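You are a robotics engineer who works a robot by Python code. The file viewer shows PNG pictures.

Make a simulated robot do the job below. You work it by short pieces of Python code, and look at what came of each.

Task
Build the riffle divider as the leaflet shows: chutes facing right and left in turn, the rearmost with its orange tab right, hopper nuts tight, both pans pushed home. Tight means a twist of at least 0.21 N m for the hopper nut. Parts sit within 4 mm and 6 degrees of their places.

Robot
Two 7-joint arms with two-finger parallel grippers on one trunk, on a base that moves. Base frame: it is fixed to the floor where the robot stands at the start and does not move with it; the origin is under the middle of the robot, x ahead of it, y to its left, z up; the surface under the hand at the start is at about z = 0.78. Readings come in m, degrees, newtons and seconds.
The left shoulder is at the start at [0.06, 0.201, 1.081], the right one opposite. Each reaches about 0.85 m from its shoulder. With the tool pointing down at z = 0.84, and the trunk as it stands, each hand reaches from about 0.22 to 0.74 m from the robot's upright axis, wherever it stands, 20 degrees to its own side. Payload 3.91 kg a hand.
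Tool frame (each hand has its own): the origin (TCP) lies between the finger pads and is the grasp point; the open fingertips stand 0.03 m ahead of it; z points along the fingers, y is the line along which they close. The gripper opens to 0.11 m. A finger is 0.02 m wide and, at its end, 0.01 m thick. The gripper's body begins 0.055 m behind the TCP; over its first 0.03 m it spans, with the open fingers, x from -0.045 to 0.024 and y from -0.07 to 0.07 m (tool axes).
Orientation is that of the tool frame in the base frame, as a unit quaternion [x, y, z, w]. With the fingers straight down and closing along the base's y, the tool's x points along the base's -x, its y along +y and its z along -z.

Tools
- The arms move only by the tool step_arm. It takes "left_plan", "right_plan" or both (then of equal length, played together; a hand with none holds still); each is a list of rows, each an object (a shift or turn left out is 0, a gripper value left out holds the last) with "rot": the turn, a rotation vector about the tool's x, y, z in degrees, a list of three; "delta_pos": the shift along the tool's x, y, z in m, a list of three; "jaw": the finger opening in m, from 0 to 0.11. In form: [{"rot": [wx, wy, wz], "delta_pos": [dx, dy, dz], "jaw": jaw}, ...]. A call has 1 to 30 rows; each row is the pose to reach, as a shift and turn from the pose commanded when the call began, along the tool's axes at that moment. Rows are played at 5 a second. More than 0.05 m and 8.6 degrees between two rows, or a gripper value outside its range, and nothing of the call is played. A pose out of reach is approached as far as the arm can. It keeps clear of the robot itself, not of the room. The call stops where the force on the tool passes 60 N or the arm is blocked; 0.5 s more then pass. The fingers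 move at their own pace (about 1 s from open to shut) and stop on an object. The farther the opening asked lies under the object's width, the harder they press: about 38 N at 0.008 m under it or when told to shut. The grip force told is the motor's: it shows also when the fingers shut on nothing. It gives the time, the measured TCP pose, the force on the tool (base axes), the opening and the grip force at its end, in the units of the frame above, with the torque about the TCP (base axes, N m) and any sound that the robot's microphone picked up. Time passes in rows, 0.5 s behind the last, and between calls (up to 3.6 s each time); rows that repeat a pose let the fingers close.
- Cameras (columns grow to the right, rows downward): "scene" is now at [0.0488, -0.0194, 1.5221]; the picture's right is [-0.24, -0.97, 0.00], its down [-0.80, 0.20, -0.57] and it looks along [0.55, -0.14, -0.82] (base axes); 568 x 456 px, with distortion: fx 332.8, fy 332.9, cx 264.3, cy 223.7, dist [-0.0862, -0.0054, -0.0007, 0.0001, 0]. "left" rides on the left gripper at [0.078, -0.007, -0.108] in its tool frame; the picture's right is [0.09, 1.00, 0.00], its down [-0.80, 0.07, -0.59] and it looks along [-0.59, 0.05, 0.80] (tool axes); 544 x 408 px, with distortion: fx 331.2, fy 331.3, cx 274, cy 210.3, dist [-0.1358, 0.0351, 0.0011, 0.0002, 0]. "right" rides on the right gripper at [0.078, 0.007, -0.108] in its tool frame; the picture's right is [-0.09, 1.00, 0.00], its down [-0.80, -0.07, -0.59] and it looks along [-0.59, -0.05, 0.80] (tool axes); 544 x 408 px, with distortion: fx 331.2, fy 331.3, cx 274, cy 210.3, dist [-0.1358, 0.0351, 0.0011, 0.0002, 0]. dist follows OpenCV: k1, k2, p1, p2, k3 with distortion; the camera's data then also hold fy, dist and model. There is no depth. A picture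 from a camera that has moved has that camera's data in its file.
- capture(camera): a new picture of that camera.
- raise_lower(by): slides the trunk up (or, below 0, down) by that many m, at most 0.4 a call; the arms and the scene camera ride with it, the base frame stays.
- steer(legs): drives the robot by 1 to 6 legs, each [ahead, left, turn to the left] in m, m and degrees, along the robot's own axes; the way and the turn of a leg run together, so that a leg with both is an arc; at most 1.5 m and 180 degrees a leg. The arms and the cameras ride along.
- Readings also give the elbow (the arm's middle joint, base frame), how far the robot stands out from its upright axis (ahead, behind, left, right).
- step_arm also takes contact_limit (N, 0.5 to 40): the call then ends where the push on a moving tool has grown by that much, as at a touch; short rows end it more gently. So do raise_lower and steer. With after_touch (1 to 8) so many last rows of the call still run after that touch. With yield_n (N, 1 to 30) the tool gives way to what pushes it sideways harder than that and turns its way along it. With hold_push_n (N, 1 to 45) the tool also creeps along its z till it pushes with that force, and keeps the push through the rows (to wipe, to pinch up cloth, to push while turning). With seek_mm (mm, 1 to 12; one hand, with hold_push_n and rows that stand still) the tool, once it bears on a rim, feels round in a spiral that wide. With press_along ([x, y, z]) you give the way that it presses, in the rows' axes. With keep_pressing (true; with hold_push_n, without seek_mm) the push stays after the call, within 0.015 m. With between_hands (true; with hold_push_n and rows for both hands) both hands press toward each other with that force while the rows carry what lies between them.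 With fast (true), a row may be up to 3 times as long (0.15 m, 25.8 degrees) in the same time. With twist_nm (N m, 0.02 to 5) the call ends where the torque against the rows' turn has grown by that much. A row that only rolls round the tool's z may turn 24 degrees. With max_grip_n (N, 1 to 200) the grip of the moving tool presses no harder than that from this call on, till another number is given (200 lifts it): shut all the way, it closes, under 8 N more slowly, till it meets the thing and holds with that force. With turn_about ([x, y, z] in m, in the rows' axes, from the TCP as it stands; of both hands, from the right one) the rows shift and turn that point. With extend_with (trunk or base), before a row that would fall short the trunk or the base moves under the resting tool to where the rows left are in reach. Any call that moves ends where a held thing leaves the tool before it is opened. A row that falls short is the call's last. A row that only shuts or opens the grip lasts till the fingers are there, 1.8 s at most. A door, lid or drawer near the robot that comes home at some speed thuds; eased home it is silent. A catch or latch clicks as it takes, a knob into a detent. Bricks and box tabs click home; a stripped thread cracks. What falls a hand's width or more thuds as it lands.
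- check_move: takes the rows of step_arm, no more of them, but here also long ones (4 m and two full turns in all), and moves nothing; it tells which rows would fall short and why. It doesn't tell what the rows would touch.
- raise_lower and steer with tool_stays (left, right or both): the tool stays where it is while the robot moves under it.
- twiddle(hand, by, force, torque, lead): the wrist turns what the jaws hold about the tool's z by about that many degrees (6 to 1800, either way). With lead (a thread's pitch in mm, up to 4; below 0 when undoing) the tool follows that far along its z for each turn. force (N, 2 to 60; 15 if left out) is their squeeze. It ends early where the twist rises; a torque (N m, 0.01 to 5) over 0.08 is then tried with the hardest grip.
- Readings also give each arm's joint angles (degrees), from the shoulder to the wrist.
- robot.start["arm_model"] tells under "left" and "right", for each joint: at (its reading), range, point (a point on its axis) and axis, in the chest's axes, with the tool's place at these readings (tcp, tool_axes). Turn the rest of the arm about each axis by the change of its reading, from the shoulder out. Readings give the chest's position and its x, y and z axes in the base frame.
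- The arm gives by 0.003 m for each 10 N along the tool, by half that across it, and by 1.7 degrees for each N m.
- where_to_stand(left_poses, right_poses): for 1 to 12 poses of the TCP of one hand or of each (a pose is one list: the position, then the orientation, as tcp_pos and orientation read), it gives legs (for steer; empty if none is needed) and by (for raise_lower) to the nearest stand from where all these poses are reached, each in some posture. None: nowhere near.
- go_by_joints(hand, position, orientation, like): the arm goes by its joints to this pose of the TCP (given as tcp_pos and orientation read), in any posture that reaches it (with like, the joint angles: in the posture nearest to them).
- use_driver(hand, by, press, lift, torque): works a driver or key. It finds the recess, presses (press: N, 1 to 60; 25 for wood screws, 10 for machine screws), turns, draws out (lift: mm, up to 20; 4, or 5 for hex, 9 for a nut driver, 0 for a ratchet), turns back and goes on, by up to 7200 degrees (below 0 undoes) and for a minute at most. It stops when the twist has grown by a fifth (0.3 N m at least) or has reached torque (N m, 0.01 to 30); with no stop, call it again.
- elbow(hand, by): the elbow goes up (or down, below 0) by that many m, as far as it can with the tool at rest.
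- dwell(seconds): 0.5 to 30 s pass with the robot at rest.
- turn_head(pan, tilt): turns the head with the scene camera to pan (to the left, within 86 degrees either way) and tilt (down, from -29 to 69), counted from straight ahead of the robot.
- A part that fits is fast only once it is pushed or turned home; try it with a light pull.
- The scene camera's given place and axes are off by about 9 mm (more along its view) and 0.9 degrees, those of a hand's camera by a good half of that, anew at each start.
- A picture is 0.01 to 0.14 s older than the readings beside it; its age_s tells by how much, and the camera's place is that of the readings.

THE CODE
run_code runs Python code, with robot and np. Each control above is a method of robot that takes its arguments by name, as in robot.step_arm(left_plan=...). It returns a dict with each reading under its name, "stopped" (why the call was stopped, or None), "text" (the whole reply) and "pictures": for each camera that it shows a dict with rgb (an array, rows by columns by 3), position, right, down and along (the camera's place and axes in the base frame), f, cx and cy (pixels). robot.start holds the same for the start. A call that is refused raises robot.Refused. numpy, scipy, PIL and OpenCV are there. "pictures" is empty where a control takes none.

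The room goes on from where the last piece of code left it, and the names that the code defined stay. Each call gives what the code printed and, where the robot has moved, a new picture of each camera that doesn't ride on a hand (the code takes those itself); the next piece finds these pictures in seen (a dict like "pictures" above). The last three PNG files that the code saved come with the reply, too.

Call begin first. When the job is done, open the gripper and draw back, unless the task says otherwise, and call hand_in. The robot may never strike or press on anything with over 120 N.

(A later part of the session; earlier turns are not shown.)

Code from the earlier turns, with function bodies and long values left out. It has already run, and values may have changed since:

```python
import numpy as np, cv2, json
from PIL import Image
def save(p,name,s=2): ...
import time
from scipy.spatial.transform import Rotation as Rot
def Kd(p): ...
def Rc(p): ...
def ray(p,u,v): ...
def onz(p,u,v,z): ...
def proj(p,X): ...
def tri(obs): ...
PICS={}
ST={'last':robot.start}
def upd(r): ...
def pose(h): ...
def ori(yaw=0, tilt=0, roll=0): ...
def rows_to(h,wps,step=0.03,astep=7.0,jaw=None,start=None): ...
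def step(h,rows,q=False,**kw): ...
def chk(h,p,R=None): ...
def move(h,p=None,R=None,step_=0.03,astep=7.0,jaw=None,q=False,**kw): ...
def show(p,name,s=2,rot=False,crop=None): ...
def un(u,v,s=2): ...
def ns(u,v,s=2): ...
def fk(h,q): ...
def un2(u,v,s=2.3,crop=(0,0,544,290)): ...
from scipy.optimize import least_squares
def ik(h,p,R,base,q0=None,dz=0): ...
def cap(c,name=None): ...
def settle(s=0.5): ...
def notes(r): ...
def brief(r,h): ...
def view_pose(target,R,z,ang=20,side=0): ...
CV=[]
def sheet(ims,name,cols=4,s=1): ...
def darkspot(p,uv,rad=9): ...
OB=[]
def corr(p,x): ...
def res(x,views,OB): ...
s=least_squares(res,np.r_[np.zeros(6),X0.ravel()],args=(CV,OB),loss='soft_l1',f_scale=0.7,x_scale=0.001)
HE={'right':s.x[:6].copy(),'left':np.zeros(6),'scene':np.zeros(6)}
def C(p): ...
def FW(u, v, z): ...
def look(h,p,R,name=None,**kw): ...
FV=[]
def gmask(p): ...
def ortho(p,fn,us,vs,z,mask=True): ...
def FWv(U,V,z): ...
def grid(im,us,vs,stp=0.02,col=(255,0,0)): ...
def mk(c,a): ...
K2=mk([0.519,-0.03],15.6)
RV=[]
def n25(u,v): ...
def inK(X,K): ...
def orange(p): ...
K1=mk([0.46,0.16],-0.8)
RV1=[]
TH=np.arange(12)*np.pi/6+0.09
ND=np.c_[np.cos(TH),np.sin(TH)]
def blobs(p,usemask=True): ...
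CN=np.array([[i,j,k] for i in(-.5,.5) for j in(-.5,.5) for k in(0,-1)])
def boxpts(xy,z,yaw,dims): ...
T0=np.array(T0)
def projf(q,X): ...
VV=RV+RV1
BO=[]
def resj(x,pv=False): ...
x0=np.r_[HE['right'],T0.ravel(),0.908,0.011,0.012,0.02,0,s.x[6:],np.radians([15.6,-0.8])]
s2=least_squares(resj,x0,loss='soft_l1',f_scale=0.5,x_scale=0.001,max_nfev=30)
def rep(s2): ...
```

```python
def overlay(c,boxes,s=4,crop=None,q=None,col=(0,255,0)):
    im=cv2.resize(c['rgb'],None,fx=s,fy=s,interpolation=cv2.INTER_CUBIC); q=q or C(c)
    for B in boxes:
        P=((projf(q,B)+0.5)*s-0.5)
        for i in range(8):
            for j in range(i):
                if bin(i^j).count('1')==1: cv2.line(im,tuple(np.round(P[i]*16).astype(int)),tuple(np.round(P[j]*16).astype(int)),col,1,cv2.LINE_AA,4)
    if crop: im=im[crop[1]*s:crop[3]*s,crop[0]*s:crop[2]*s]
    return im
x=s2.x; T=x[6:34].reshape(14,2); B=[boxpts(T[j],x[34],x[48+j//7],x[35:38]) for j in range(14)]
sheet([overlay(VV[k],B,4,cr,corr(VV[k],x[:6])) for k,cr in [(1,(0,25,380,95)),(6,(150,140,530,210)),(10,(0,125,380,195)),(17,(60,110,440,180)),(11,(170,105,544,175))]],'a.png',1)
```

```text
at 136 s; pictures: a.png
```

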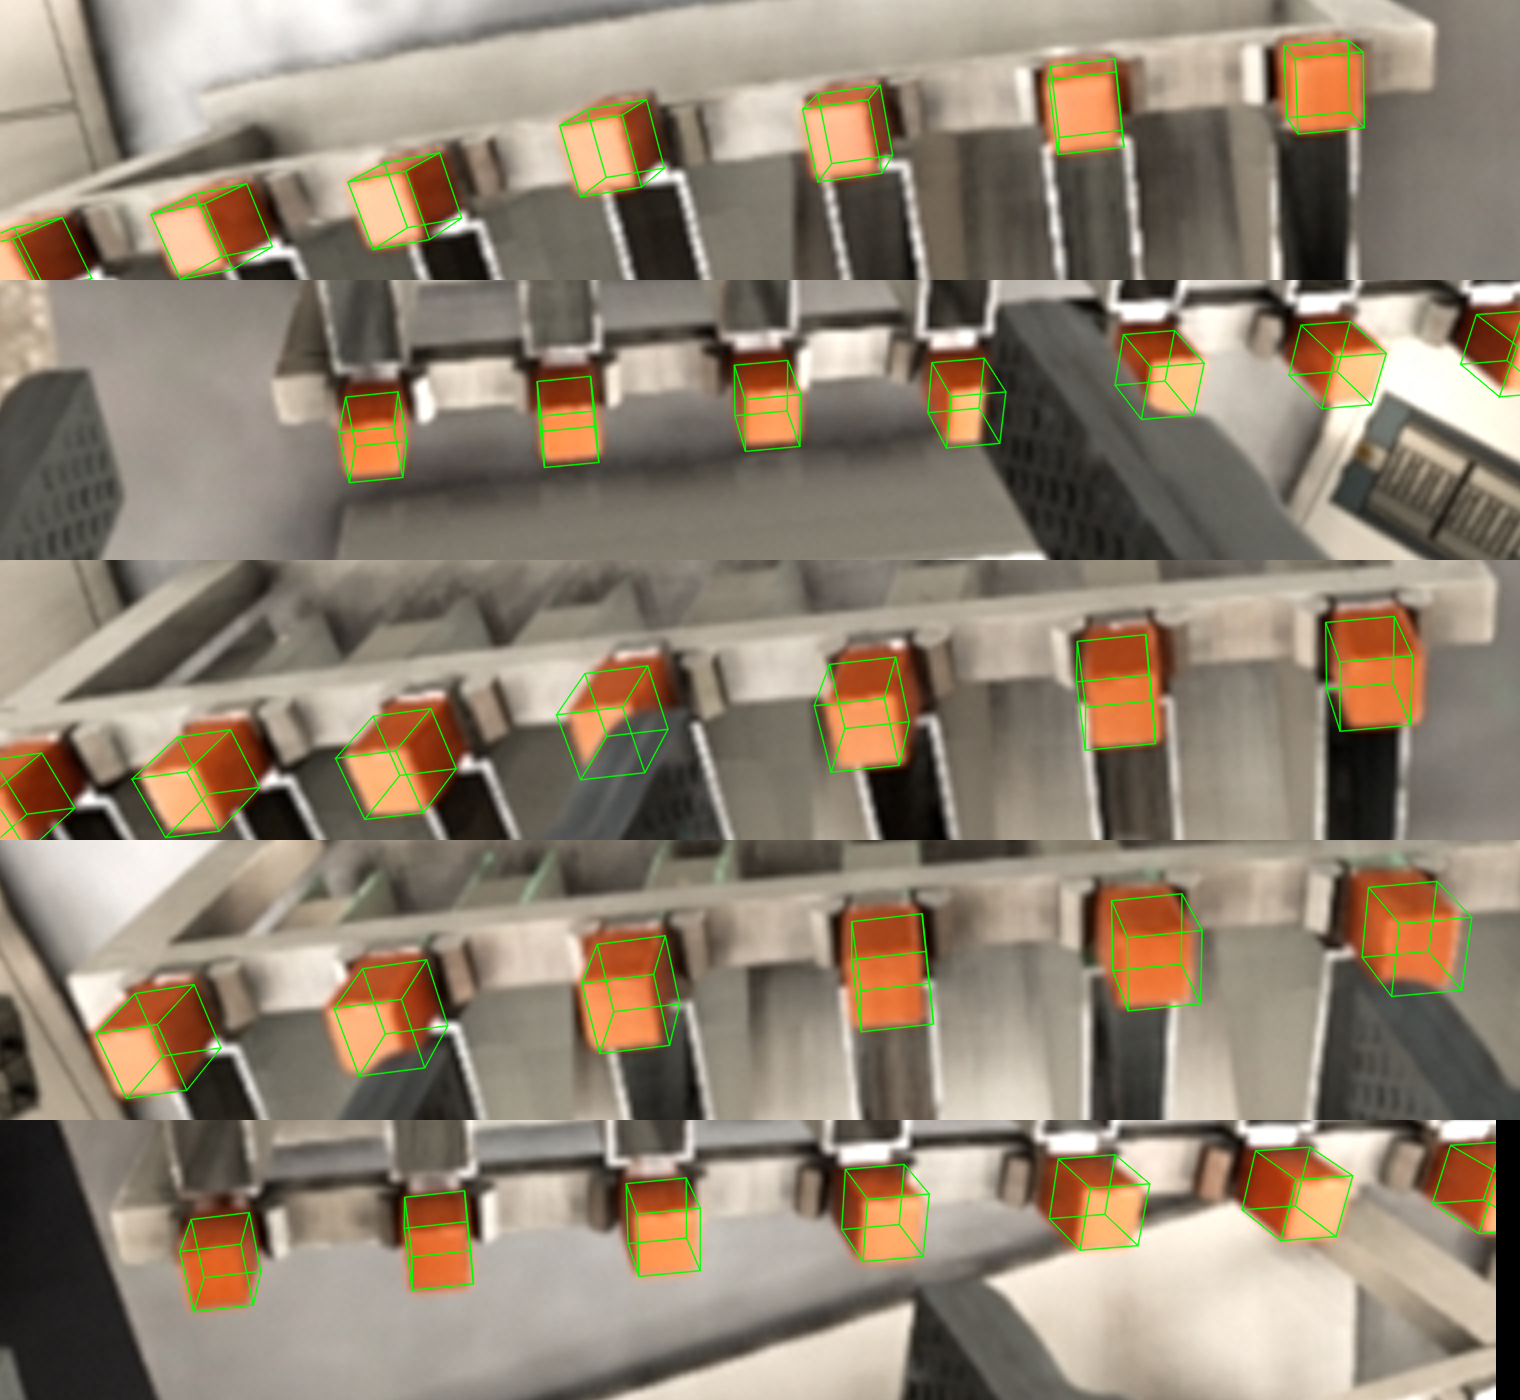

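```python
def blobs(p,usemask=True,amin=100):
    im=p['rgb'].astype(np.float32); R,G,B=im[...,0],im[...,1],im[...,2]
    o=(R-G)/(0.25*R+55); o=cv2.resize(o,None,fx=4,fy=4,interpolation=cv2.INTER_CUBIC)
    m=(o>0.48).astype(np.uint8); m=cv2.morphologyEx(m,cv2.MORPH_OPEN,cv2.getStructuringElement(cv2.MORPH_ELLIPSE,(13,13)))
    gm=cv2.resize(gmask(p),None,fx=4,fy=4,interpolation=cv2.INTER_NEAREST)>0
    cs,_=cv2.findContours(m,cv2.RETR_EXTERNAL,cv2.CHAIN_APPROX_NONE); out=[]
    for c in cs:
        if cv2.contourArea(c)<16*amin: continue
        c=c[:,0]
        if c[:,0].min()<12 or c[:,1].min()<12 or c[:,0].max()>544*4-12: continue
        if usemask and not gm[c[:,1],c[:,0]].all(): continue
        c=(c+0.5)/4-0.5; out.append(((c@ND.T).max(0),c.mean(0)))
    return out
BO=[]
for k,c in enumerate(VV):
    pr=projf(C(c),np.c_[T,np.full(14,0.90)])
    for h,m in blobs(c):
        d=np.linalg.norm(pr-m,axis=1)
        if d.min()<14: BO.append((k,d.argmin(),h))
print(len(BO))
s2=least_squares(resj,s2.x,loss='soft_l1',f_scale=0.5,x_scale=0.001,max_nfev=30); rep(s2)
x=s2.x; T=x[6:34].reshape(14,2); B=[boxpts(T[j],x[34],x[48+j//7],x[35:38]) for j in range(14)]
sheet([overlay(VV[k],B,4,cr,corr(VV[k],x[:6])) for k,cr in [(1,(0,25,380,95)),(6,(150,140,530,210)),(10,(0,125,380,195)),(17,(60,110,440,180)),(11,(170,105,544,175))]],'a.png',1)
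```

```text
112
he [-6.4341  1.3818 -8.6131] [ 0.0844  0.3283 -0.3194] z 0.9082365730248285 dims [0.0114 0.012  0.0164] dil 0.1766990508279886 nuts [ 0.5226 -0.6991  0.7967  0.4382 -0.6488  0.7963  0.6013 -0.7188  0.7861] [17.1745  1.8778]
rms 1.3269050779258131 nuts 0.5720356771183246
[(0, [-0.1, 0.1]), (1, [0.7, 0.9]), (2, [-0.5, 0.5]), (3, [0.5, 1.1]), (4, [-0.1, 0.2]), (5, [-0.5, 0.5]), (6, [-0.3, 1.0]), (7, [0.3, 0.5]), (8, [0.3, -0.3]), (9, [-0.3, -0.5]), (10, [-1.8, 1.3]), (11, [0.5, -0.8]), (12, [1.0, -0.6]), (13, [0.1, -1.7]), (14, [-1.8, 0.4]), (15, [0.3, -0.9]), (16, [-0.3, 1.0]), (17, [2.5, 1.1]), (18, [-0.4, -1.4]), (19, [-0.6, -0.6])]
[[ -99.0718  -57.3034  -15.1206   27.9987   69.8672  110.6008  152.1732 -103.7763  -62.1618  -19.8723   22.5075   64.7244  105.6191  148.0812]
 [ -21.5919  -21.2185  -20.6862  -23.204   -19.1929  -19.3436  -18.6751   -3.8968   -2.7964   -2.7932   -2.4958   -2.1985   -1.9158   -1.7186]]
at 136 s; pictures: a.png
```

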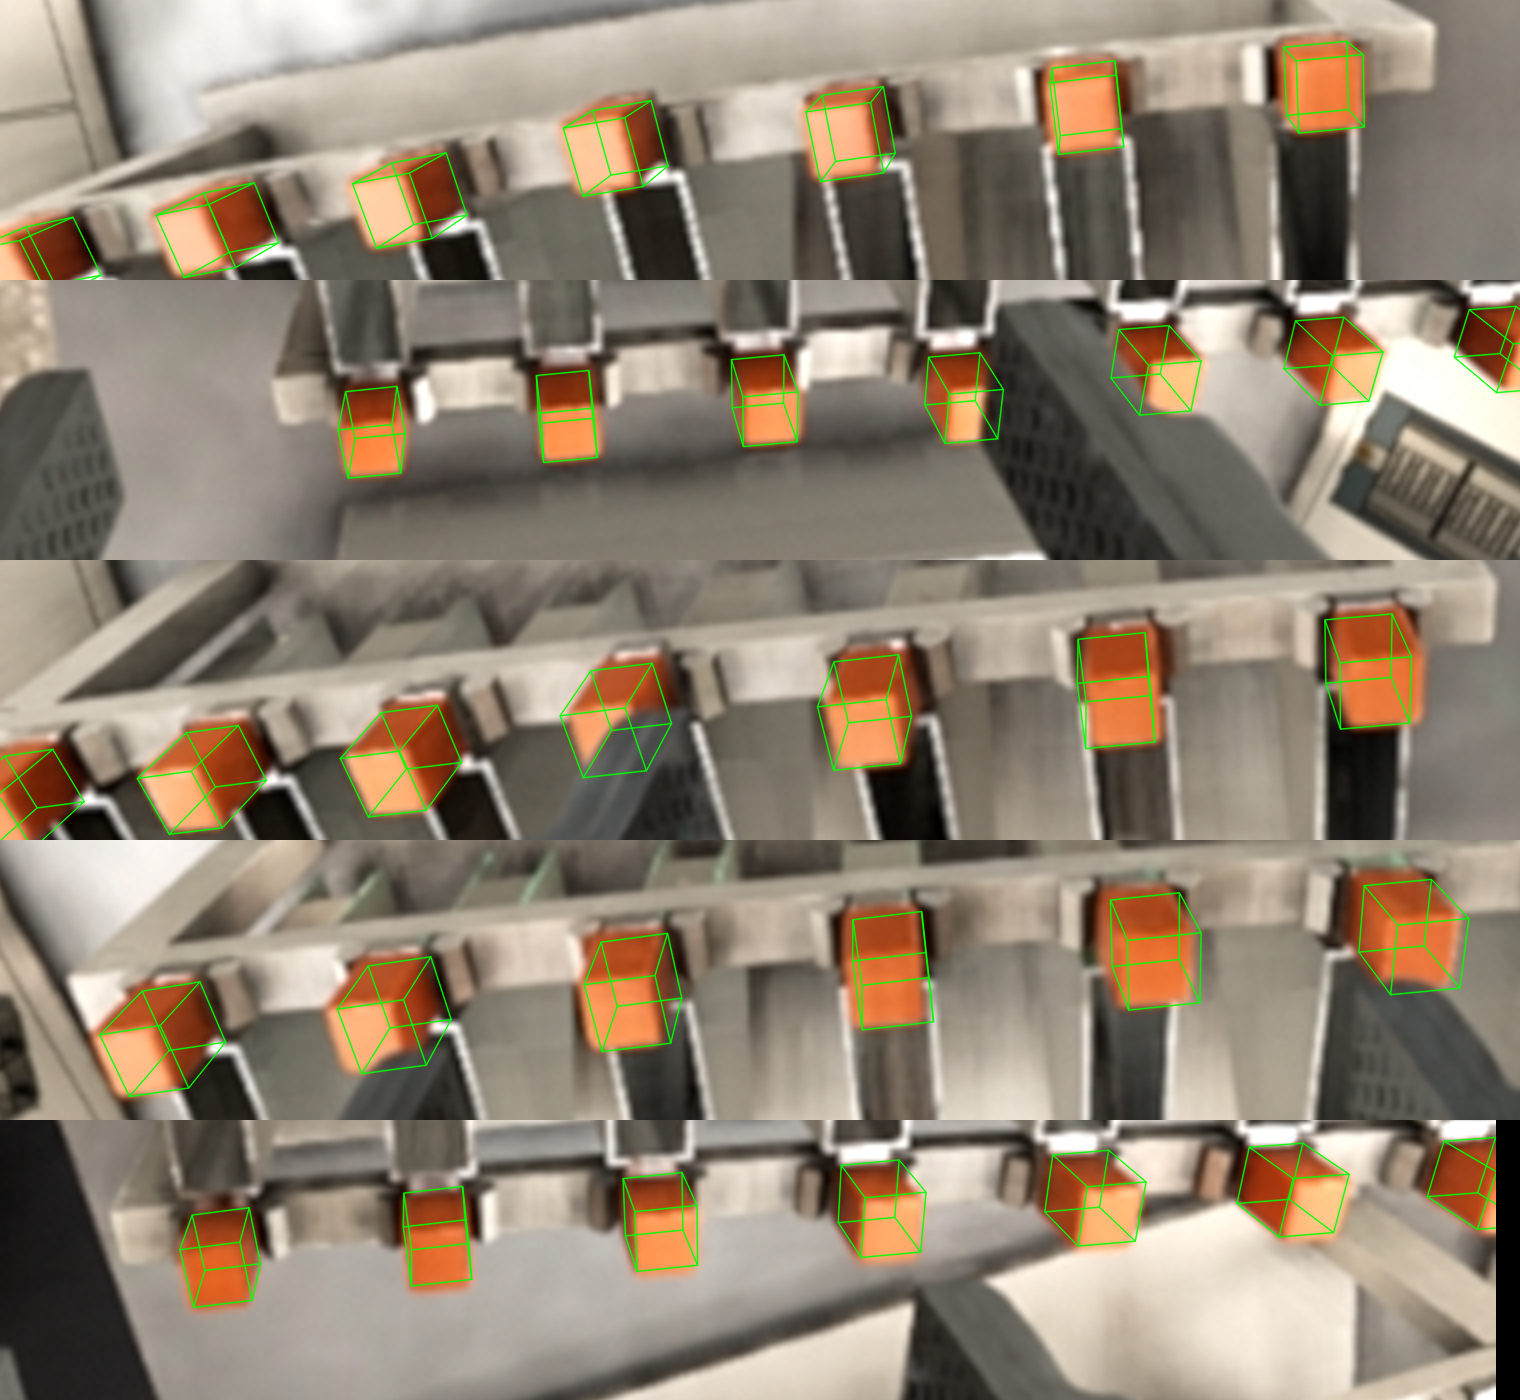

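```python
HE['right']=s2.x[:6].copy(); TAB=T.copy(); TZ=x[34]; TD=x[35:38].copy()
def cap(c,name=None):
    p=robot.capture(camera=c)['pictures'][c]
    if c!='scene':
        p['tcp']=pose(c); p['hand']=c; p['q']=np.array(ST['last'][c+'_joint angles']); p['w']=ST['last'][c+'_width']; p['chest']=(ST['last']['chest position'],ST['last']['chest axes'])
    if name: PICS[name]=p
    return p
def visoff(c,T=None,z=None,yaws=None):
    # xy error of the reading: where the blocks seem to be, minus where they are
    T=TAB; q=C(c); pr=projf(q,np.c_[T,np.full(len(T),0.90)]); out=[]
    for h,m in blobs(c):
        d=np.linalg.norm(pr-m,axis=1); j=d.argmin()
        if d[j]>14: continue
        f=lambda t:(projf(q,boxpts(t,TZ,np.radians(16.3 if j<7 else -0.3),TD))@ND.T).max(0)+0.18-h
        out.append(np.r_[j,(least_squares(f,T[j],x_scale=0.001,loss='soft_l1').x-T[j])*1000])
    return np.array(out)
move('right',np.array(K2(0.03,-0.02,0.99)),ori(105.6),q=True)
EX=[]
for d in [(0,0.03,0),(0,-0.03,0),(0.03,0,0),(-0.03,0,0),(0,0,-0.03),(0,0,0.02),(0,0.03,0),(0,-0.03,0),(0,0.004,0),(0,-0.004,0)]:
    d=np.array(d,float)
    step('right',[{'delta_pos':d.tolist()}],q=True); r=step('right',[{'delta_pos':(-d).tolist()}],q=True)
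    p0=pose('right')[0]; c0=cap('right'); settle(1.5); c=cap('right'); EX.append(c)
    p,R=c['tcp']; o=visoff(c); o0=visoff(c0)
    print(d,(p0*1000).round(1),(p*1000).round(1),np.degrees((R*ori(105.6).inv()).as_rotvec()).round(2),'vis',np.median(o0[:,1:],0).round(2),np.median(o[:,1:],0).round(2),c['q'],c['chest'][0])
```

```text
[0.   0.03 0.  ] [552.8 -41.3 987.3] [552.3 -41.3 987.6] [-0.14 -0.18 -0.07] vis [-0.06 -0.77] [ 1.46 -0.16] [-17.9  45.1  10.1  95.5 -32.2  53.6 -51.7] [0.0952, -0.0574, 1.1295]
[ 0.   -0.03  0.  ] [552.8 -41.4 987.9] [553.  -41.3 987.8] [-0.3  -0.2  -0.07] vis [0.29 0.2 ] [ 0.09 -0.28] [-18.   44.9  10.1  95.7 -32.2  53.6 -51.7] [0.0952, -0.0574, 1.1295]
[0.03 0.   0.  ] [552.8 -41.1 991.3] [551.7 -40.2 991.8] [-0.3  -0.2  -0.07] vis [ 0.01 -1.18] [ 0.64 -1.2 ] [-18.1  44.9  10.2  95.5 -32.1  53.8 -51.6] [0.0952, -0.0574, 1.1295]
[-0.03  0.    0.  ] [553.8 -39.7 989.3] [553.8 -38.5 990.7] [-0.3  -0.2  -0.07] vis [-0.63 -0.8 ] [ 1.16 -1.23] [-18.2  45.3  10.2  94.9 -32.1  54.1 -51.7] [0.0952, -0.0574, 1.1295]
[ 0.    0.   -0.03] [552.6 -39.1 988.3] [552.7 -39.  988.5] [-0.16 -0.02 -0.07] vis [ 0.07 -0.19] [ 0.31 -0.12] [-18.1  45.3  10.1  95.3 -32.2  53.7 -51.6] [0.0952, -0.0574, 1.1295]
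[0.   0.   0.02] [553.6 -39.7 987.5] [553.5 -39.9 987.5] [-0.16 -0.02 -0.07] vis [-0.4  -0.51] [-0.52 -0.67] [-18.   45.3  10.1  95.2 -32.2  53.7 -51.7] [0.0952, -0.0574, 1.1295]
[0.   0.03 0.  ] [554.8 -41.9 987.5] [554.4 -41.2 989.2] [-0.07 -0.09 -0.07] vis [ 0.84 -0.78] [-0.16 -0.12] [-17.8  45.1  10.1  95.4 -32.2  53.7 -51.9] [0.0952, -0.0574, 1.1295]
[ 0.   -0.03  0.  ] [556.1 -41.9 988.6] [556.4 -41.8 988.7] [-0.23 -0.11 -0.07] vis [ 0.88 -0.14] [-0.24 -0.12] [-17.7  45.3  10.2  94.8 -32.1  54.  -52.1] [0.0952, -0.0574, 1.1295]
[0.    0.004 0.   ] [556.5 -40.8 990.4] [556.5 -40.7 990.5] [-0.23 -0.11 -0.07] vis [0.59 0.62] [0.59 0.7 ] [-17.8  45.1  10.2  95.  -32.1  54.  -52.1] [0.0952, -0.0574, 1.1295]
[ 0.    -0.004  0.   ] [553.3 -40.2 989.3] [553.5 -40.2 989.5] [-0.23 -0.11 -0.07] vis [ 1.1  -0.01] [1.18 0.27] [-17.8  45.2  10.2  95.1 -32.1  53.9 -52. ] [0.0952, -0.0574, 1.1295]
at 166 s; pictures: scene
```

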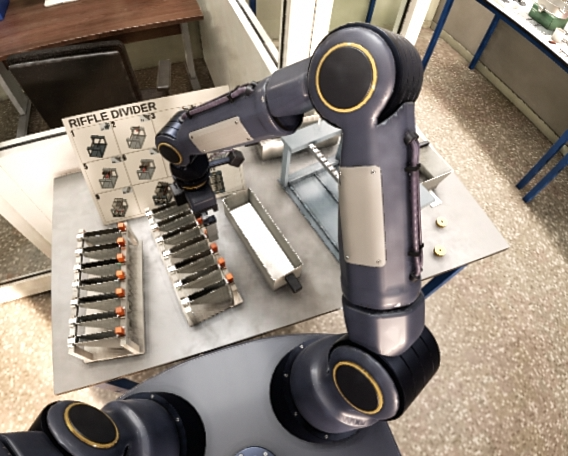

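```python
def fkw(h,q,chest):
    p,R,_,_=fk(h,q); Cc=np.array(chest[1]).T; return Cc@p+chest[0],Rot.from_matrix(Cc@R)
for c in EX:
    p,R=c['tcp']; pc=c['position']-R.apply([0.078,0.007,-0.108]); pf,Rf=fkw('right',c['q'],c['chest']); o=np.median(visoff(c)[:,1:],0)
    print('read',(p*1000).round(1),'cam',(pc*1000).round(1),'fk',(pf*1000).round(1),'true xy',(pc[:2]*1000-o).round(1),'camrot',np.degrees(Rot.from_matrix(Rc(c)@Rc(EX[0]).T).as_rotvec()).round(2))
g0=cv2.cvtColor(EX[0]['rgb'],cv2.COLOR_RGB2GRAY).astype(np.float32)[80:200,200:380]
for c in EX:
    g=cv2.cvtColor(c['rgb'],cv2.COLOR_RGB2GRAY).astype(np.float32)[80:200,200:380]
    W=np.eye(2,3,dtype=np.float32); cv2.findTransformECC(g0,g,W,cv2.MOTION_TRANSLATION); print(W[:,2].round(2),end=' ')
```

```text
read [552.3 -41.3 987.6] cam [554.4 -41.1 988.4] fk [551.4 -39.6 989. ] true xy [553. -41.] camrot [0. 0. 0.]
read [553.  -41.3 987.8] cam [552.6 -41.9 989.9] fk [550.4 -39.7 989.9] true xy [552.5 -41.7] camrot [-0.04  0.05  0.03]
read [551.7 -40.2 991.8] cam [552.8 -41.3 989.8] fk [550.6 -38.3 991.2] true xy [552.1 -40.1] camrot [-0.07  0.04 -0.03]
read [553.8 -38.5 990.7] cam [555.2 -39.5 991.1] fk [552.3 -36.7 990.8] true xy [554.  -38.3] camrot [-0.11 -0.    0.07]
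read [552.7 -39.  988.5] cam [553.5 -39.6 988.9] fk [551.3 -37.9 988.8] true xy [553.2 -39.5] camrot [-0.01  0.1   0.06]
read [553.5 -39.9 987.5] cam [552.7 -40.6 988.2] fk [552.2 -38.3 989. ] true xy [553.2 -39.9] camrot [-0.01  0.   -0.05]
read [554.4 -41.2 989.2] cam [553.3 -42.  989.8] fk [552.1 -40.3 989.2] true xy [553.5 -41.9] camrot [ 0.02 -0.06  0.05]
read [556.4 -41.8 988.7] cam [556.1 -42.  991.2] fk [554.5 -39.4 990. ] true xy [556.3 -41.9] camrot [-0.02  0.02  0.01]
read [556.5 -40.7 990.5] cam [555.8 -40.8 991.5] fk [553.6 -39.4 990.9] true xy [555.2 -41.5] camrot [-0.05 -0.06  0.05]
read [553.5 -40.2 989.5] cam [556.2 -40.8 990.3] fk [552.8 -39.2 989.8] true xy [555.  -41.1] camrot [-0.08  0.02  0.15]
[-0.  0.] [-1.39 -0.42] [-1.09 -2.33] [ 1.62 -4.18] [ 0.45 -1.95] [ 1.11 -0.89] [0.7  0.98] [3.93 0.29] [ 2.77 -0.08] [ 2.38 -0.24]
at 166 s; pictures: none, as the robot has not moved
```

```python
LOG=[]
def upd(r):
    if 'left_tcp_pos' in r or 'right_tcp_pos' in r:
        d=dict(ST['last']); d.update(r); ST['last']=d
        LOG.append({k:v for k,v in d.items() if k not in('pictures','text','arm_model')})
    return r
def gsub(c): return cv2.cvtColor(c['rgb'],cv2.COLOR_RGB2GRAY).astype(np.float32)[80:200,200:380]
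c=cap('right'); g0=gsub(c); pf0,_=fkw('right',c['q'],c['chest']); Rt=pose('right')[1]
W=np.eye(2,3,dtype=np.float32)
for d in [0,0,0,0,1,1,1,1,-1,-1,-1,-1,0,3,-3,3,-3]:
    r=step('right',[{'delta_pos':[0,d/1000,0]}],q=True); c=cap('right')
    cv2.findTransformECC(g0,gsub(c),W,cv2.MOTION_TRANSLATION); pf,_=fkw('right',c['q'],c['chest'])
    print(d,r['time'],'img mm',(-W[:,2]/1.42).round(2),'fk',(Rt.inv().apply(pf-pf0)*1000).round(1),'read',(Rt.inv().apply(c['tcp'][0]-pf0)*1000).round(1),'cam',(Rt.inv().apply(c['position']-pf0)*1000-[78,7,-108]).round(1))
```

```text
0 166.4 img mm [-0.02 -0.04] fk [0. 0. 0.] read [ 1.1 -0.4  0.3] cam [ 2.4 -2.8 -0.4]
0 166.7 img mm [-0.02 -0.02] fk [0. 0. 0.] read [ 1.1 -0.4  0.3] cam [ 2.4 -2.8 -0.4]
0 167.0 img mm [-0.02 -0.01] fk [0. 0. 0.] read [ 1.1 -0.4  0.3] cam [ 2.4 -2.8 -0.4]
0 167.3 img mm [ 0.01 -0.04] fk [0. 0. 0.] read [ 1.1 -0.4  0.3] cam [ 2.4 -2.8 -0.4]
1 167.8 img mm [ 1.52 -0.1 ] fk [-0.2  1.1 -0.5] read [2.2 0.9 1.2] cam [ 2.8 -0.  -0.5]
1 168.3 img mm [2.51 0.13] fk [-0.4  2.7  0.6] read [1.1 0.7 1.5] cam [2.2 1.2 0.3]
1 168.7 img mm [ 3.18 -0.37] fk [ 0.7  2.7 -0.2] read [1.8 2.6 1. ] cam [2.5 1.8 1.5]
1 169.5 img mm [ 4.31 -1.09] fk [0.6 4.7 0.5] read [3.5 3.2 1.2] cam [ 3.2  3.5 -0.1]
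-1 170.0 img mm [ 3.8 -1.3] fk [1.2 3.3 0.7] read [3.4 3.7 1.4] cam [3.6 2.2 0.6]
-1 170.7 img mm [ 2.67 -0.85] fk [1.1 2.3 0. ] read [ 3.2  1.4 -0.3] cam [ 3.2  0.8 -0.2]
-1 171.0 img mm [ 1.73 -0.3 ] fk [-0.3  1.5 -0.1] read [2.2 1.1 1.3] cam [2.2 0.2 0.9]
-1 171.7 img mm [-0.07 -0.23] fk [ 0.9 -0.4  0.3] read [ 2.1 -2.2  0.2] cam [ 2.7 -2.7  0.4]
0 171.9 img mm [ 0.11 -0.33] fk [0. 0. 0.] read [ 2.3 -2.1  0.1] cam [ 2.7 -2.5  0.4]
3 172.4 img mm [ 3.36 -0.28] fk [0.1 3.2 0.8] read [1.4 1.5 2.5] cam [2.7 1.7 0.8]
-3 173.0 img mm [ 0.25 -0.14] fk [-0.1 -0.1  0. ] read [ 2.4 -1.6  0.1] cam [ 1.9 -1.7 -0.7]
3 173.7 img mm [ 2.54 -0.35] fk [-0.1  2.3  0.8] read [1.9 0.6 0.9] cam [ 2.9  1.1 -0.2]
-3 174.2 img mm [ 0.18 -0.09] fk [-0.1 -0.1  0. ] read [ 1.8 -0.9  1.4] cam [ 1.9 -1.4 -0.4]
at 174 s; pictures: scene
```

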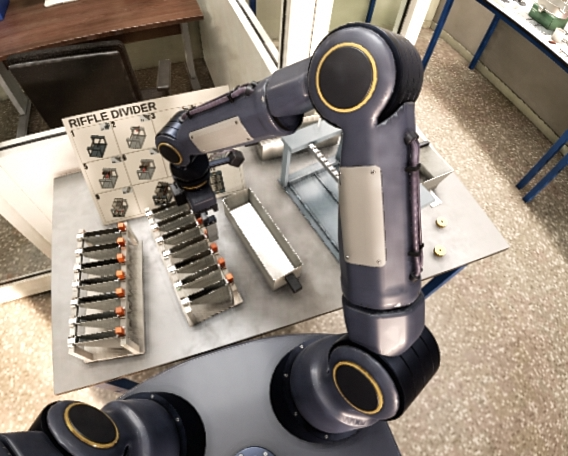

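```python
ALLP=CV+FV+RV+RV1+EX
mt=np.array([c['tcp'][1].inv().apply(c['position']-c['tcp'][0]) for c in ALLP]); mr=Rot.concatenate([c['tcp'][1].inv()*Rot.from_matrix(Rc(c)) for c in ALLP])
MT={'right':mt.mean(0)}; MR={'right':mr.mean()}
print(MT['right']*1000,mt.std(0)*1000,np.degrees((mr*MR['right'].inv()).as_rotvec()).std(0))
def fuse(c):
    if 'raw' in c or c.get('hand')!='right': return c
    c['raw']={k:np.array(c[k]) for k in('position','right','down','along')}; h=c['hand']
    p,R=c['tcp']; R2=Rot.from_matrix(Rc(c))*MR[h].inv(); Rm=Rot.concatenate([R,R2]).mean()
    pm=(p+c['position']-Rm.apply(MT[h]))/2
    setpose(c,pm,Rm); return c
def setpose(c,pm,Rm):
    h=c['hand']; c['est']=(pm,Rm); c['position']=pm+Rm.apply(MT[h]); c['right'],c['down'],c['along']=(Rm*MR[h]).as_matrix().T
for c in ALLP: fuse(c)
from scipy.sparse import lil_matrix
s2=least_squares(resj,s2.x,loss='soft_l1',f_scale=0.5,x_scale=0.001,max_nfev=30); rep(s2)
t0=time.time()
def resj(x,pv=False):
    he=x[:6]; T=x[6:34].reshape(14,2); z=x[34]; dims=x[35:38]; dil=x[38]*1000; N=x[39:48].reshape(3,3); yw=x[48:50]
    cs=[corr(c,he) for c in VV]; cn=[corr(c,he) for c in CV]
    if pv:
        P=x[50:].reshape(-1,6); cs=[corr(c,P[i]) for i,c in enumerate(cs)]; cn=[corr(c,P[len(VV)+i]) for i,c in enumerate(cn)]
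    B=[boxpts(T[j],z,yw[j//7],dims) for j in range(14)]
    r=[((projf(cs[k],B[j])@ND.T).max(0)+dil-h)*0.5 for k,j,h in BO]
    r+=[(projf(cn[k],N[j])-s_)*2 for k,j,s_ in OB]
    if pv: r.append((P/np.r_[[0.0006]*3,[0.0012]*3]).ravel()*0.4)
    return np.concatenate(r)
s3=least_squares(resj,np.r_[s2.x,np.zeros(6*(len(VV)+len(CV)))],args=(True,),loss='soft_l1',f_scale=0.7,x_scale=0.001,max_nfev=8); rep(s3); print(time.time()-t0)
P=s3.x[50:].reshape(-1,6); print(P.std(0)*1000); print(np.sqrt(np.diag(np.linalg.inv(s3.jac.T@s3.jac)))[:6]*0.4*1000)
```

```text
[  78.017     6.6151 -108.8756] [0.9914 1.013  0.9034] [0.0822 0.0777 0.0819]
he [-6.3495  0.8132 -7.4229] [ 0.1067  0.3355 -0.3266] z 0.906802667430562 dims [0.0114 0.012  0.0167] dil 0.13503410674759925 nuts [ 0.5225 -0.6986  0.7961  0.4381 -0.6485  0.7955  0.601  -0.7183  0.7854] [17.3098  1.7753]
rms 1.1264312926729216 nuts 0.3661833155017262
[(0, [0.7, -0.6]), (1, [0.3, 0.2]), (2, [-0.1, -0.3]), (3, [-0.3, 1.2]), (4, [0.3, 0.4]), (5, [-0.1, -0.2]), (6, [0.2, 0.8]), (7, [0.5, 0.7]), (8, [0.3, -0.4]), (9, [-0.7, 0.3]), (10, [-0.8, 0.8]), (11, [0.3, -0.2]), (12, [0.4, -0.3]), (13, [0.0, -1.2]), (14, [-0.8, 0.0]), (15, [0.3, -0.5]), (16, [-0.0, 0.7]), (17, [0.9, 0.5]), (18, [-0.2, -0.9]), (19, [-1.1, 0.4])]
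[[ -98.7419  -56.9538  -14.8629   28.2144   70.1231  110.8332  152.4017 -103.6953  -61.8819  -19.8917   22.3748   64.6086  105.7958  148.2904]
 [ -21.249   -20.8355  -20.347   -22.747   -18.8247  -19.053   -18.5102   -3.1989   -2.399    -2.1887   -1.8182   -1.4918   -1.1842   -0.8482]]
he [-6.4218  0.8143 -6.6917] [ 0.1495  0.3362 -0.3028] z 0.9064526002033779 dims [0.0114 0.012  0.0165] dil 0.150004727516249 nuts [ 0.5224 -0.6986  0.796   0.4383 -0.6485  0.7957  0.6006 -0.7182  0.7855] [17.5121  1.2063]
rms 0.8900339117272347 nuts 0.07762355633973073
[(0, [-0.1, 0.1]), (1, [-0.1, 0.2]), (2, [-0.0, -0.0]), (3, [0.0, -0.0]), (4, [0.1, -0.1]), (5, [0.0, -0.0]), (6, [0.1, 0.2]), (7, [0.0, 0.0]), (8, [0.0, -0.0]), (9, [-0.1, 0.3]), (10, [-0.0, 0.0]), (11, [0.0, 0.0]), (12, [-0.0, -0.0]), (13, [0.0, -0.1]), (14, [0.1, 0.1]), (15, [0.1, -0.1]), (16, [-0.0, 0.0]), (17, [0.0, 0.0]), (18, [0.1, -0.0]), (19, [-0.4, 0.1])]
[[ -98.6212  -56.7965  -14.739    28.2343   70.0745  110.7137  152.2214 -103.4907  -61.5613  -19.6035   22.3637   64.4195  105.8555  147.8583]
 [ -21.3449  -20.8538  -20.4056  -22.7981  -18.8051  -19.1344  -18.7943   -2.6843   -2.2589   -1.9593   -1.6211   -1.2589   -0.8133   -0.5994]]
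10.55623459815979
[0.2686 0.3187 0.467  0.5359 0.6746 0.7662]
[0.3336 1.098  1.3729 1.596  1.1805 1.3094]
at 174 s; pictures: none, as the robot has not moved
```

```python
x=s3.x; HE['right']=x[:6].copy(); TAB=x[6:34].reshape(14,2).copy(); TZ=x[34]; TD=x[35:38].copy()
for i,c in enumerate(VV+CV): c['pv']=P[i]
def C(p):
    q=corr(p,HE[p.get('hand','scene')])
    return corr(q,p['pv']) if 'pv' in p else q
c=FV[1]; pm,Rm=c['est']
fb=[Rm.apply(CN*[0.02,0.01,0.06]+[0,sg*0.0599,0.03])+pm for sg in(1,-1)]
Image.fromarray(overlay(c,fb,4,(100,120,480,270))).save('a.png')
for lo in (0,7):
    t=TAB[lo:lo+7]; d=np.polyfit(np.arange(7),t,1); print(d, np.degrees(np.arctan2(d[0,1],d[0,0])), np.linalg.norm(d[0]))
K2=mk(TAB[:7].mean(0),16.2); K1=mk(TAB[7:].mean(0),-0.3)
us=np.arange(-0.15,0.15,0.0004); vs=np.arange(0.125,-0.025,-0.0004)
sheet([grid(ortho(c,K,us,vs,0.890)[0],us,vs,0.02) for c,K in [(RV[0],K2),(RV[1],K2),(RV[5],K2),(RV[6],K2),(RV1[0],K1),(RV1[1],K1),(RV1[4],K1),(RV1[6],K1)]],'o.png',2)
```

```text
[[ 0.0402  0.0117]
 [ 0.4301 -0.0773]] 16.22021439134137 0.041872511920089
[[ 0.0419 -0.0002]
 [ 0.3566  0.1588]] -0.319024348366115 0.041890888639988105
at 174 s; pictures: a.png, o.png
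```

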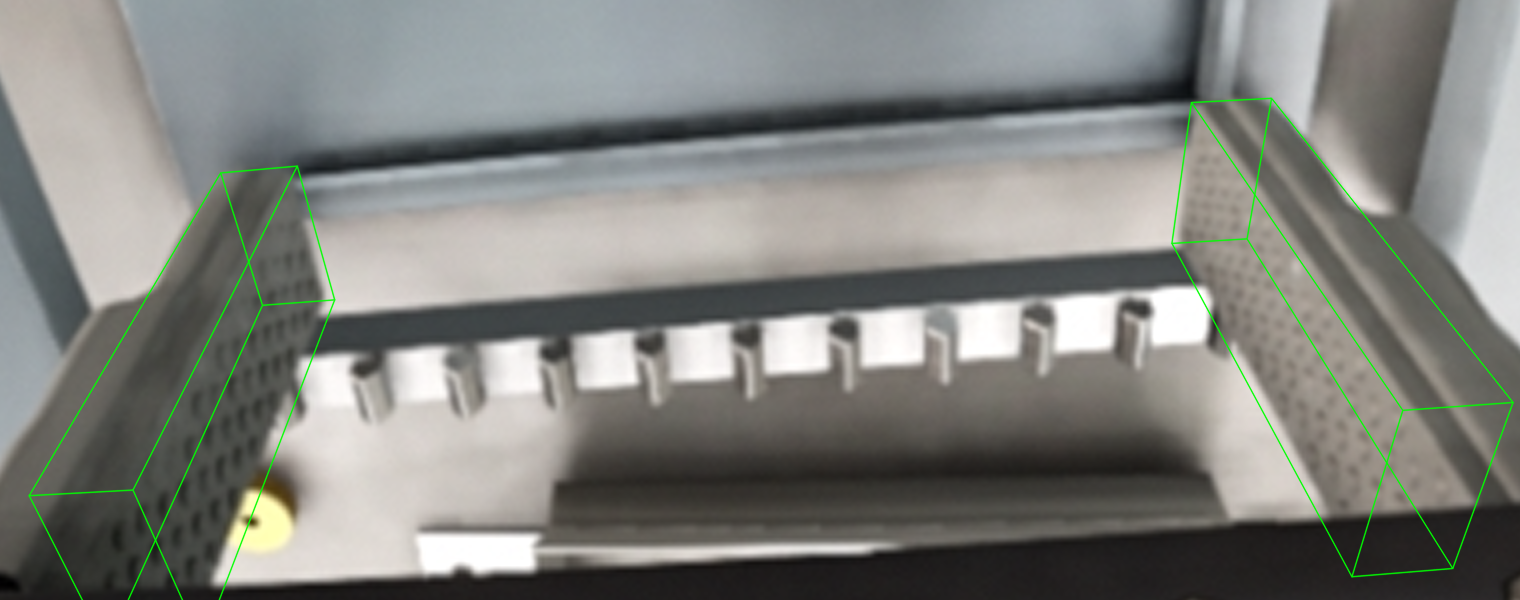

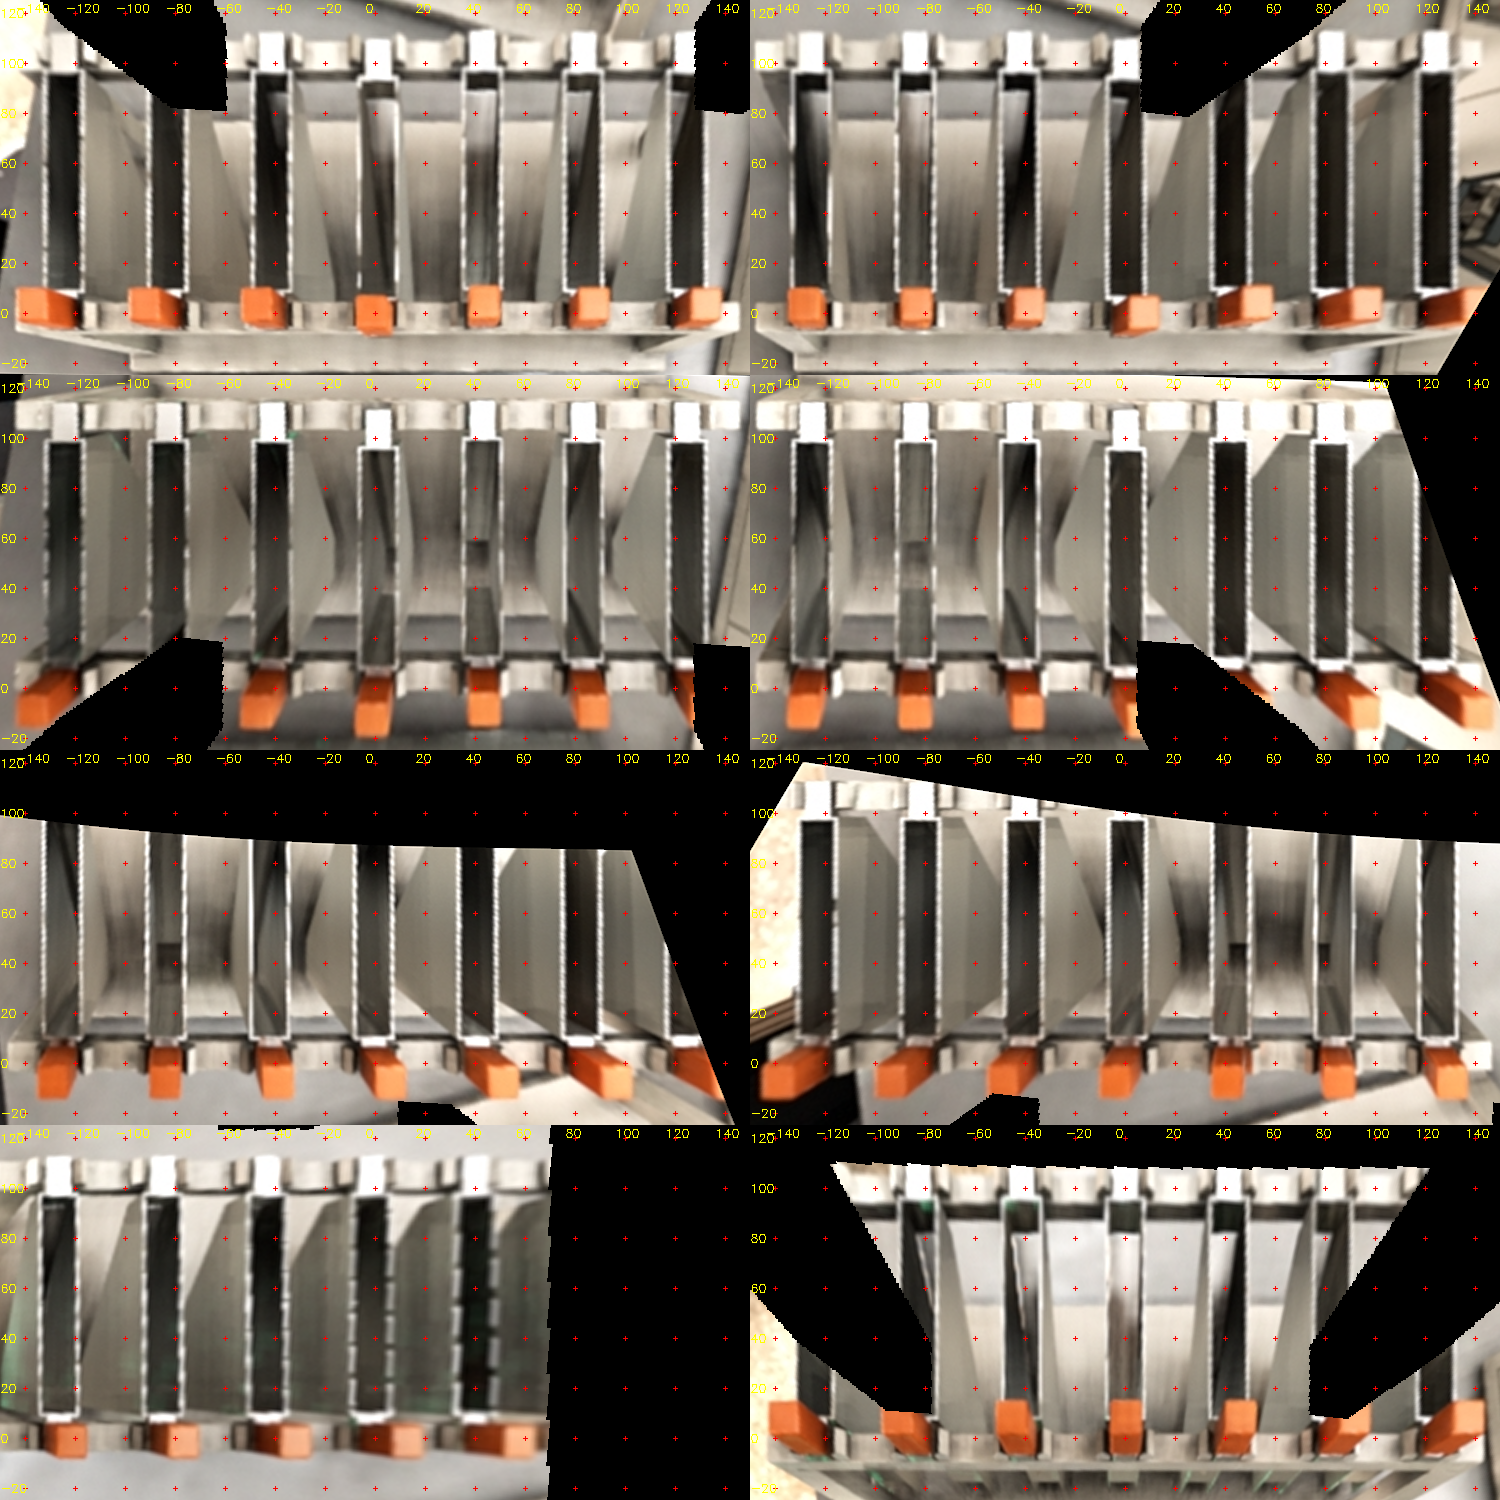

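```python
us=np.arange(-0.135,0.135,0.00018); 
ims=[]
for k,(a,b) in [(0,(0.068,0.040)),(1,(0.068,0.040)),(2,(0.068,0.040)),(7,(0.068,0.040)),(6,(-0.042,-0.070)),(7,(-0.042,-0.070)),(8,(-0.042,-0.070)),(1,(-0.042,-0.070))]:
    vs=np.arange(a,b-1e-6,-0.00018)[:150]
    im=ortho(FV[k],FWv,us,vs,0.955)[0].copy()
    for i in range(13):
        u=(i-6)*0.017; X=int(round((u-us[0])/0.00018)); cv2.line(im,(X,0),(X,25),(0,255,0),1); cv2.line(im,(X,120),(X,150),(0,255,0),1)
    ims.append(grid(im,us,vs,0.01))
sheet(ims,'o.png',1)
```

```text
at 174 s; pictures: o.png
```

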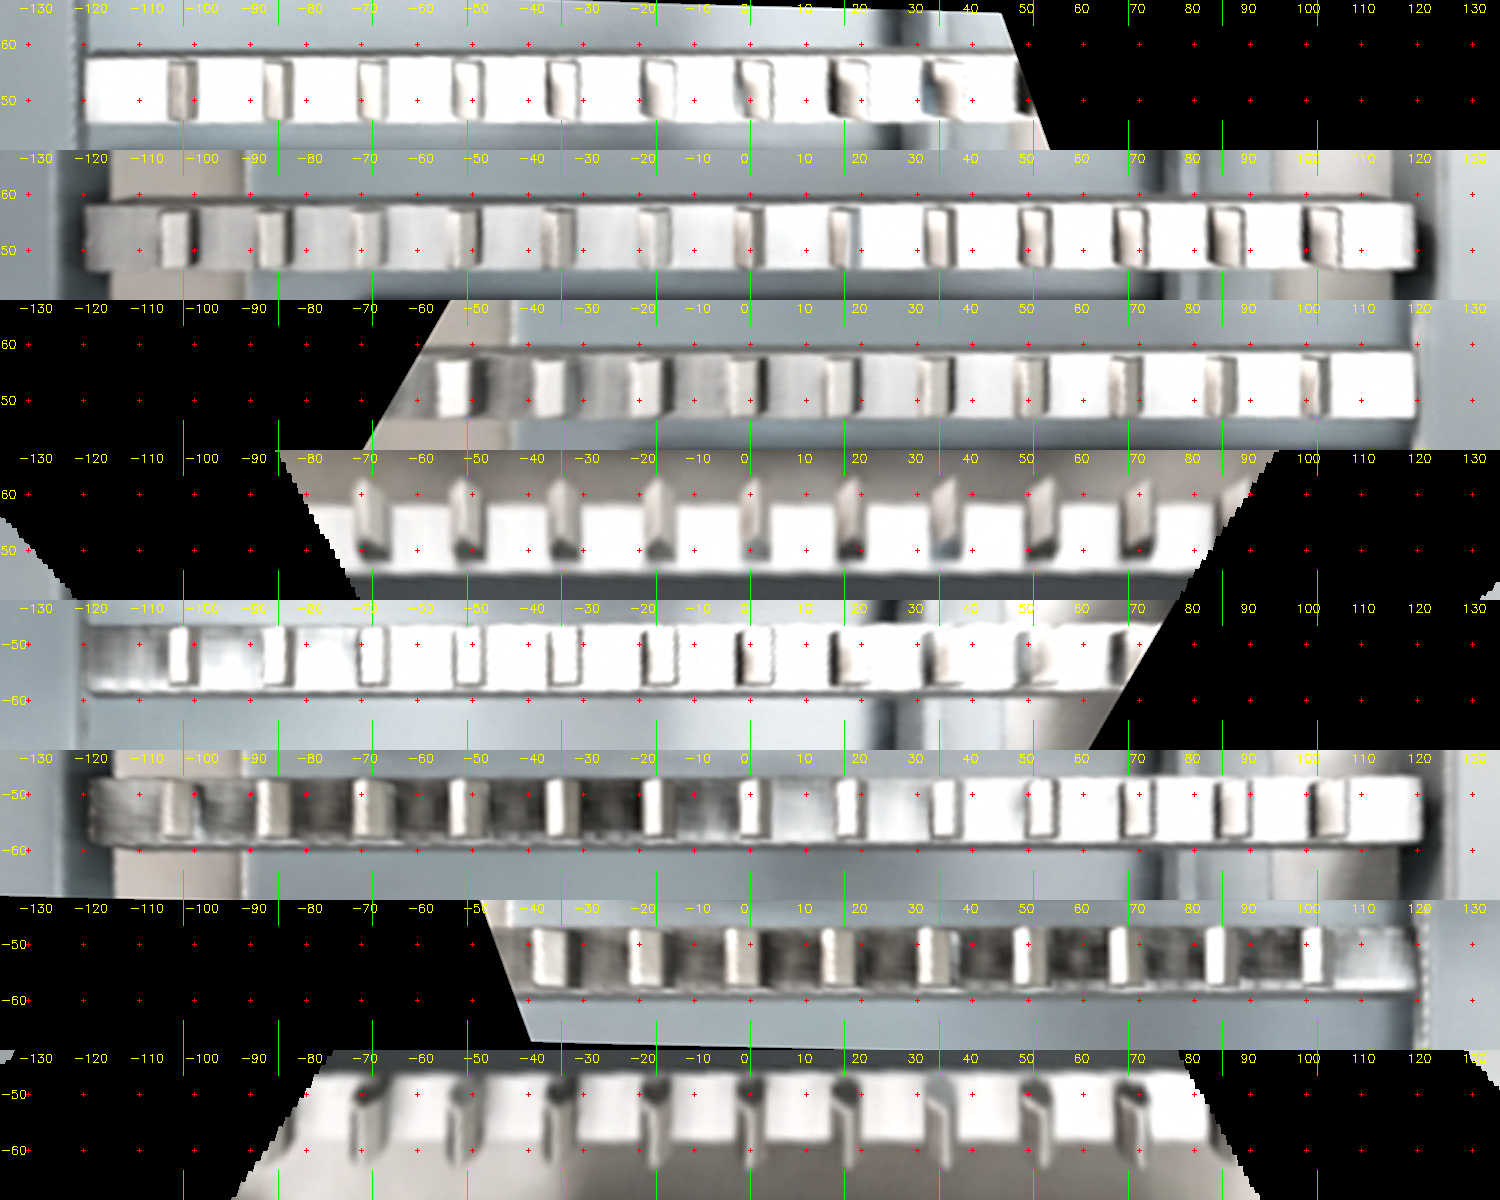

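```python
CMD={};NC={}
def anchor(h):
    CMD[h]=pose(h); NC[h]=1
def blend(h,p,R):
    NC[h]=min(NC[h]+1,8); g=1/NC[h]; p0,R0_=CMD[h]
    CMD[h]=(p0+g*(p-p0),Rot.from_rotvec(g*(R*R0_.inv()).as_rotvec())*R0_)
for h in('left','right'): anchor(h)
def rows_to(h,wps,step=0.03,astep=7.0,jaw=None,ease=True):
    p0,R0_=CMD[h]; rows=[]; pc,Rcur=p0,R0_
    for (p,R) in wps:
        p=pc if p is None else np.array(p,float); R=Rcur if R is None else R
        ang=np.degrees((Rcur.inv()*R).magnitude())
        m=max(np.linalg.norm(p-pc)/step,ang/astep); n=max(1,int(np.ceil(m)))
        ts=np.arange(1,n+1)/n
        if ease and m>1.5:
            w=np.r_[0.35,0.7,np.ones(max(0,int(np.ceil(m-2.1)))),0.7,0.35]; ts=np.cumsum(w)/w.sum()
        rv=(Rcur.inv()*R).as_rotvec()
        for t in ts:
            pi=pc+(p-pc)*t; Ri=Rcur*Rot.from_rotvec(rv*t)
            row={'delta_pos':R0_.inv().apply(pi-p0).tolist(),'rot':np.degrees((R0_.inv()*Ri).as_rotvec()).tolist()}
            if jaw is not None: row['jaw']=jaw
            rows.append(row)
        pc,Rcur=p,R
    return rows
def odd(r): return [l for l in notes(r) if 'allow a turn' not in l]
def brief(r,h):
    p,R=pose(h); pc,Rc_=CMD[h]
    print(h[0],'t',r.get('time'),'stop',r.get('stopped'),'p',p,'dev',((p-pc)*1000).round(1),'F',r.get(h+'_wrist_force'),'T',r.get(h+'_torque'),'w',r.get(h+'_width'),'g',r.get(h+'_grip_force'),'q7',r[h+'_joint angles'][6],odd(r) or '')
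def step(h,rows,q=False,track=True,**kw):
    r=upd(robot.step_arm(**{h+'_plan':rows},**kw)); p0,R0_=CMD[h]; l=rows[-1]
    pn=p0+R0_.apply(l.get('delta_pos',[0,0,0])); Rn=R0_*Rot.from_rotvec(np.radians(l.get('rot',[0,0,0])))
    p,R=pose(h); moved=np.linalg.norm(pn-p0)>1e-4 or (Rn*R0_.inv()).magnitude()>1e-3
    if r['stopped'] or any('out of reach' in s_ for s_ in odd(r)) or np.linalg.norm(p-pn)>0.008 or any(k in kw for k in('yield_n','hold_push_n','turn_about')):
        anchor(h); r['reanchored']=True
    else:
        CMD[h]=(pn,Rn)
        if moved and track: blend(h,p,R)
    if not q or r['stopped'] or r.get('reanchored'): brief(r,h)
    elif odd(r): print(odd(r))
    return r
def move(h,p=None,R=None,step_=0.03,astep=7.0,jaw=None,q=False,ease=True,track=True,**kw):
    for k in range(6):
        rows=rows_to(h,[(p,R)],step_,astep,jaw,ease)
        r=step(h,rows[:30],q=q,track=track,**kw)
        if len(rows)<=30 or r.get('reanchored'): break
    return r
def chk(h,p,R=None):
    return robot.check_move(**{h+'_plan':rows_to(h,[(p,R)],step=0.2,astep=40,ease=False)})['text']
def jaw(h,w,q=False,n=1,**kw): return step(h,[{'jaw':w}]*n,q=q,**kw)
def capc(h='right',name=None):
    # picture whose pose is the tracked command
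    c=cap(h,name)
    if h=='right':
        fuse(c); c['fused']=c['est']; setpose(c,*CMD[h])
    return c
def gmask(p):
    m=np.ones((408,544),np.uint8)*255
    if p.get('hand')=='right':
        cv2.fillPoly(m,[np.array([[0,272],[544,238],[544,408],[0,408]])],0)
        w=p.get('w',0.11); q=corr(p,HE['right']); pm,Rm=p['est']
        for sg in(1,-1):
            pts=[[x_,sg*(w/2+y_),z_] for x_ in(-.011,.011) for y_,z_ in[(-0.0005,0.031),(0.011,0.031),(-0.0005,-0.04),(0.018,-0.04),(0.016,0.005)]]
            P_=projf(q,Rm.apply(pts)+pm); cv2.fillConvexPoly(m,cv2.convexHull(P_.astype(np.int32)),0)
    return m
RY=[16.2]*7+[-0.3]*7
def tabfit(c,j,usemask=True):
    q=C(c); pr=projf(q,np.r_[TAB[j],0.90]); bl=blobs(c,usemask)
    h,m=min(bl,key=lambda b:np.linalg.norm(b[1]-pr))
    f=lambda t:(projf(q,boxpts(t,TZ,np.radians(RY[j]),TD))@ND.T).max(0)+0.15-h
    s_=least_squares(f,TAB[j],x_scale=0.001,loss='soft_l1'); return s_.x,s_.fun.std()
j=6
move('right',np.r_[TAB[j],1.0],ori(RY[j]),jaw=0.05)
move('right',np.r_[TAB[j],0.98],ori(RY[j]-90))
move('right',np.r_[TAB[j],0.955],ori(RY[j]-90),jaw=0.036)
c=capc(); t,e=tabfit(c,j,False); print((t-TAB[j])*1000,e)
Image.fromarray(overlay(c,[boxpts(t,TZ,np.radians(RY[j]),TD)],3,(60,0,480,270))).save('a.png')
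```

```text
r t 178.2 stop None p [ 0.6701 -0.0084  0.9999] dev [-0.3 -0.6 -0. ] F [-0.6, -0.5, -0.2] T [0.01, 0.01, 0.01] w 0.0498 g 0.1 q7 16.8 
r t 181.5 stop None p [ 0.6715 -0.0063  0.9809] dev [0.6 0.6 0.6] F [0.3, 0.5, -0.3] T [0.0, -0.06, 0.0] w 0.0498 g 0.0 q7 96.9 
r t 182.2 stop None p [ 0.6704 -0.007   0.9571] dev [-0.2  0.1  1.6] F [-0.4, -0.9, -0.5] T [0.04, 0.03, -0.01] w 0.0358 g 0.1 q7 96.8 
[1.1027 1.2628] 0.3348576458169833
at 182 s; pictures: scene, a.png
```

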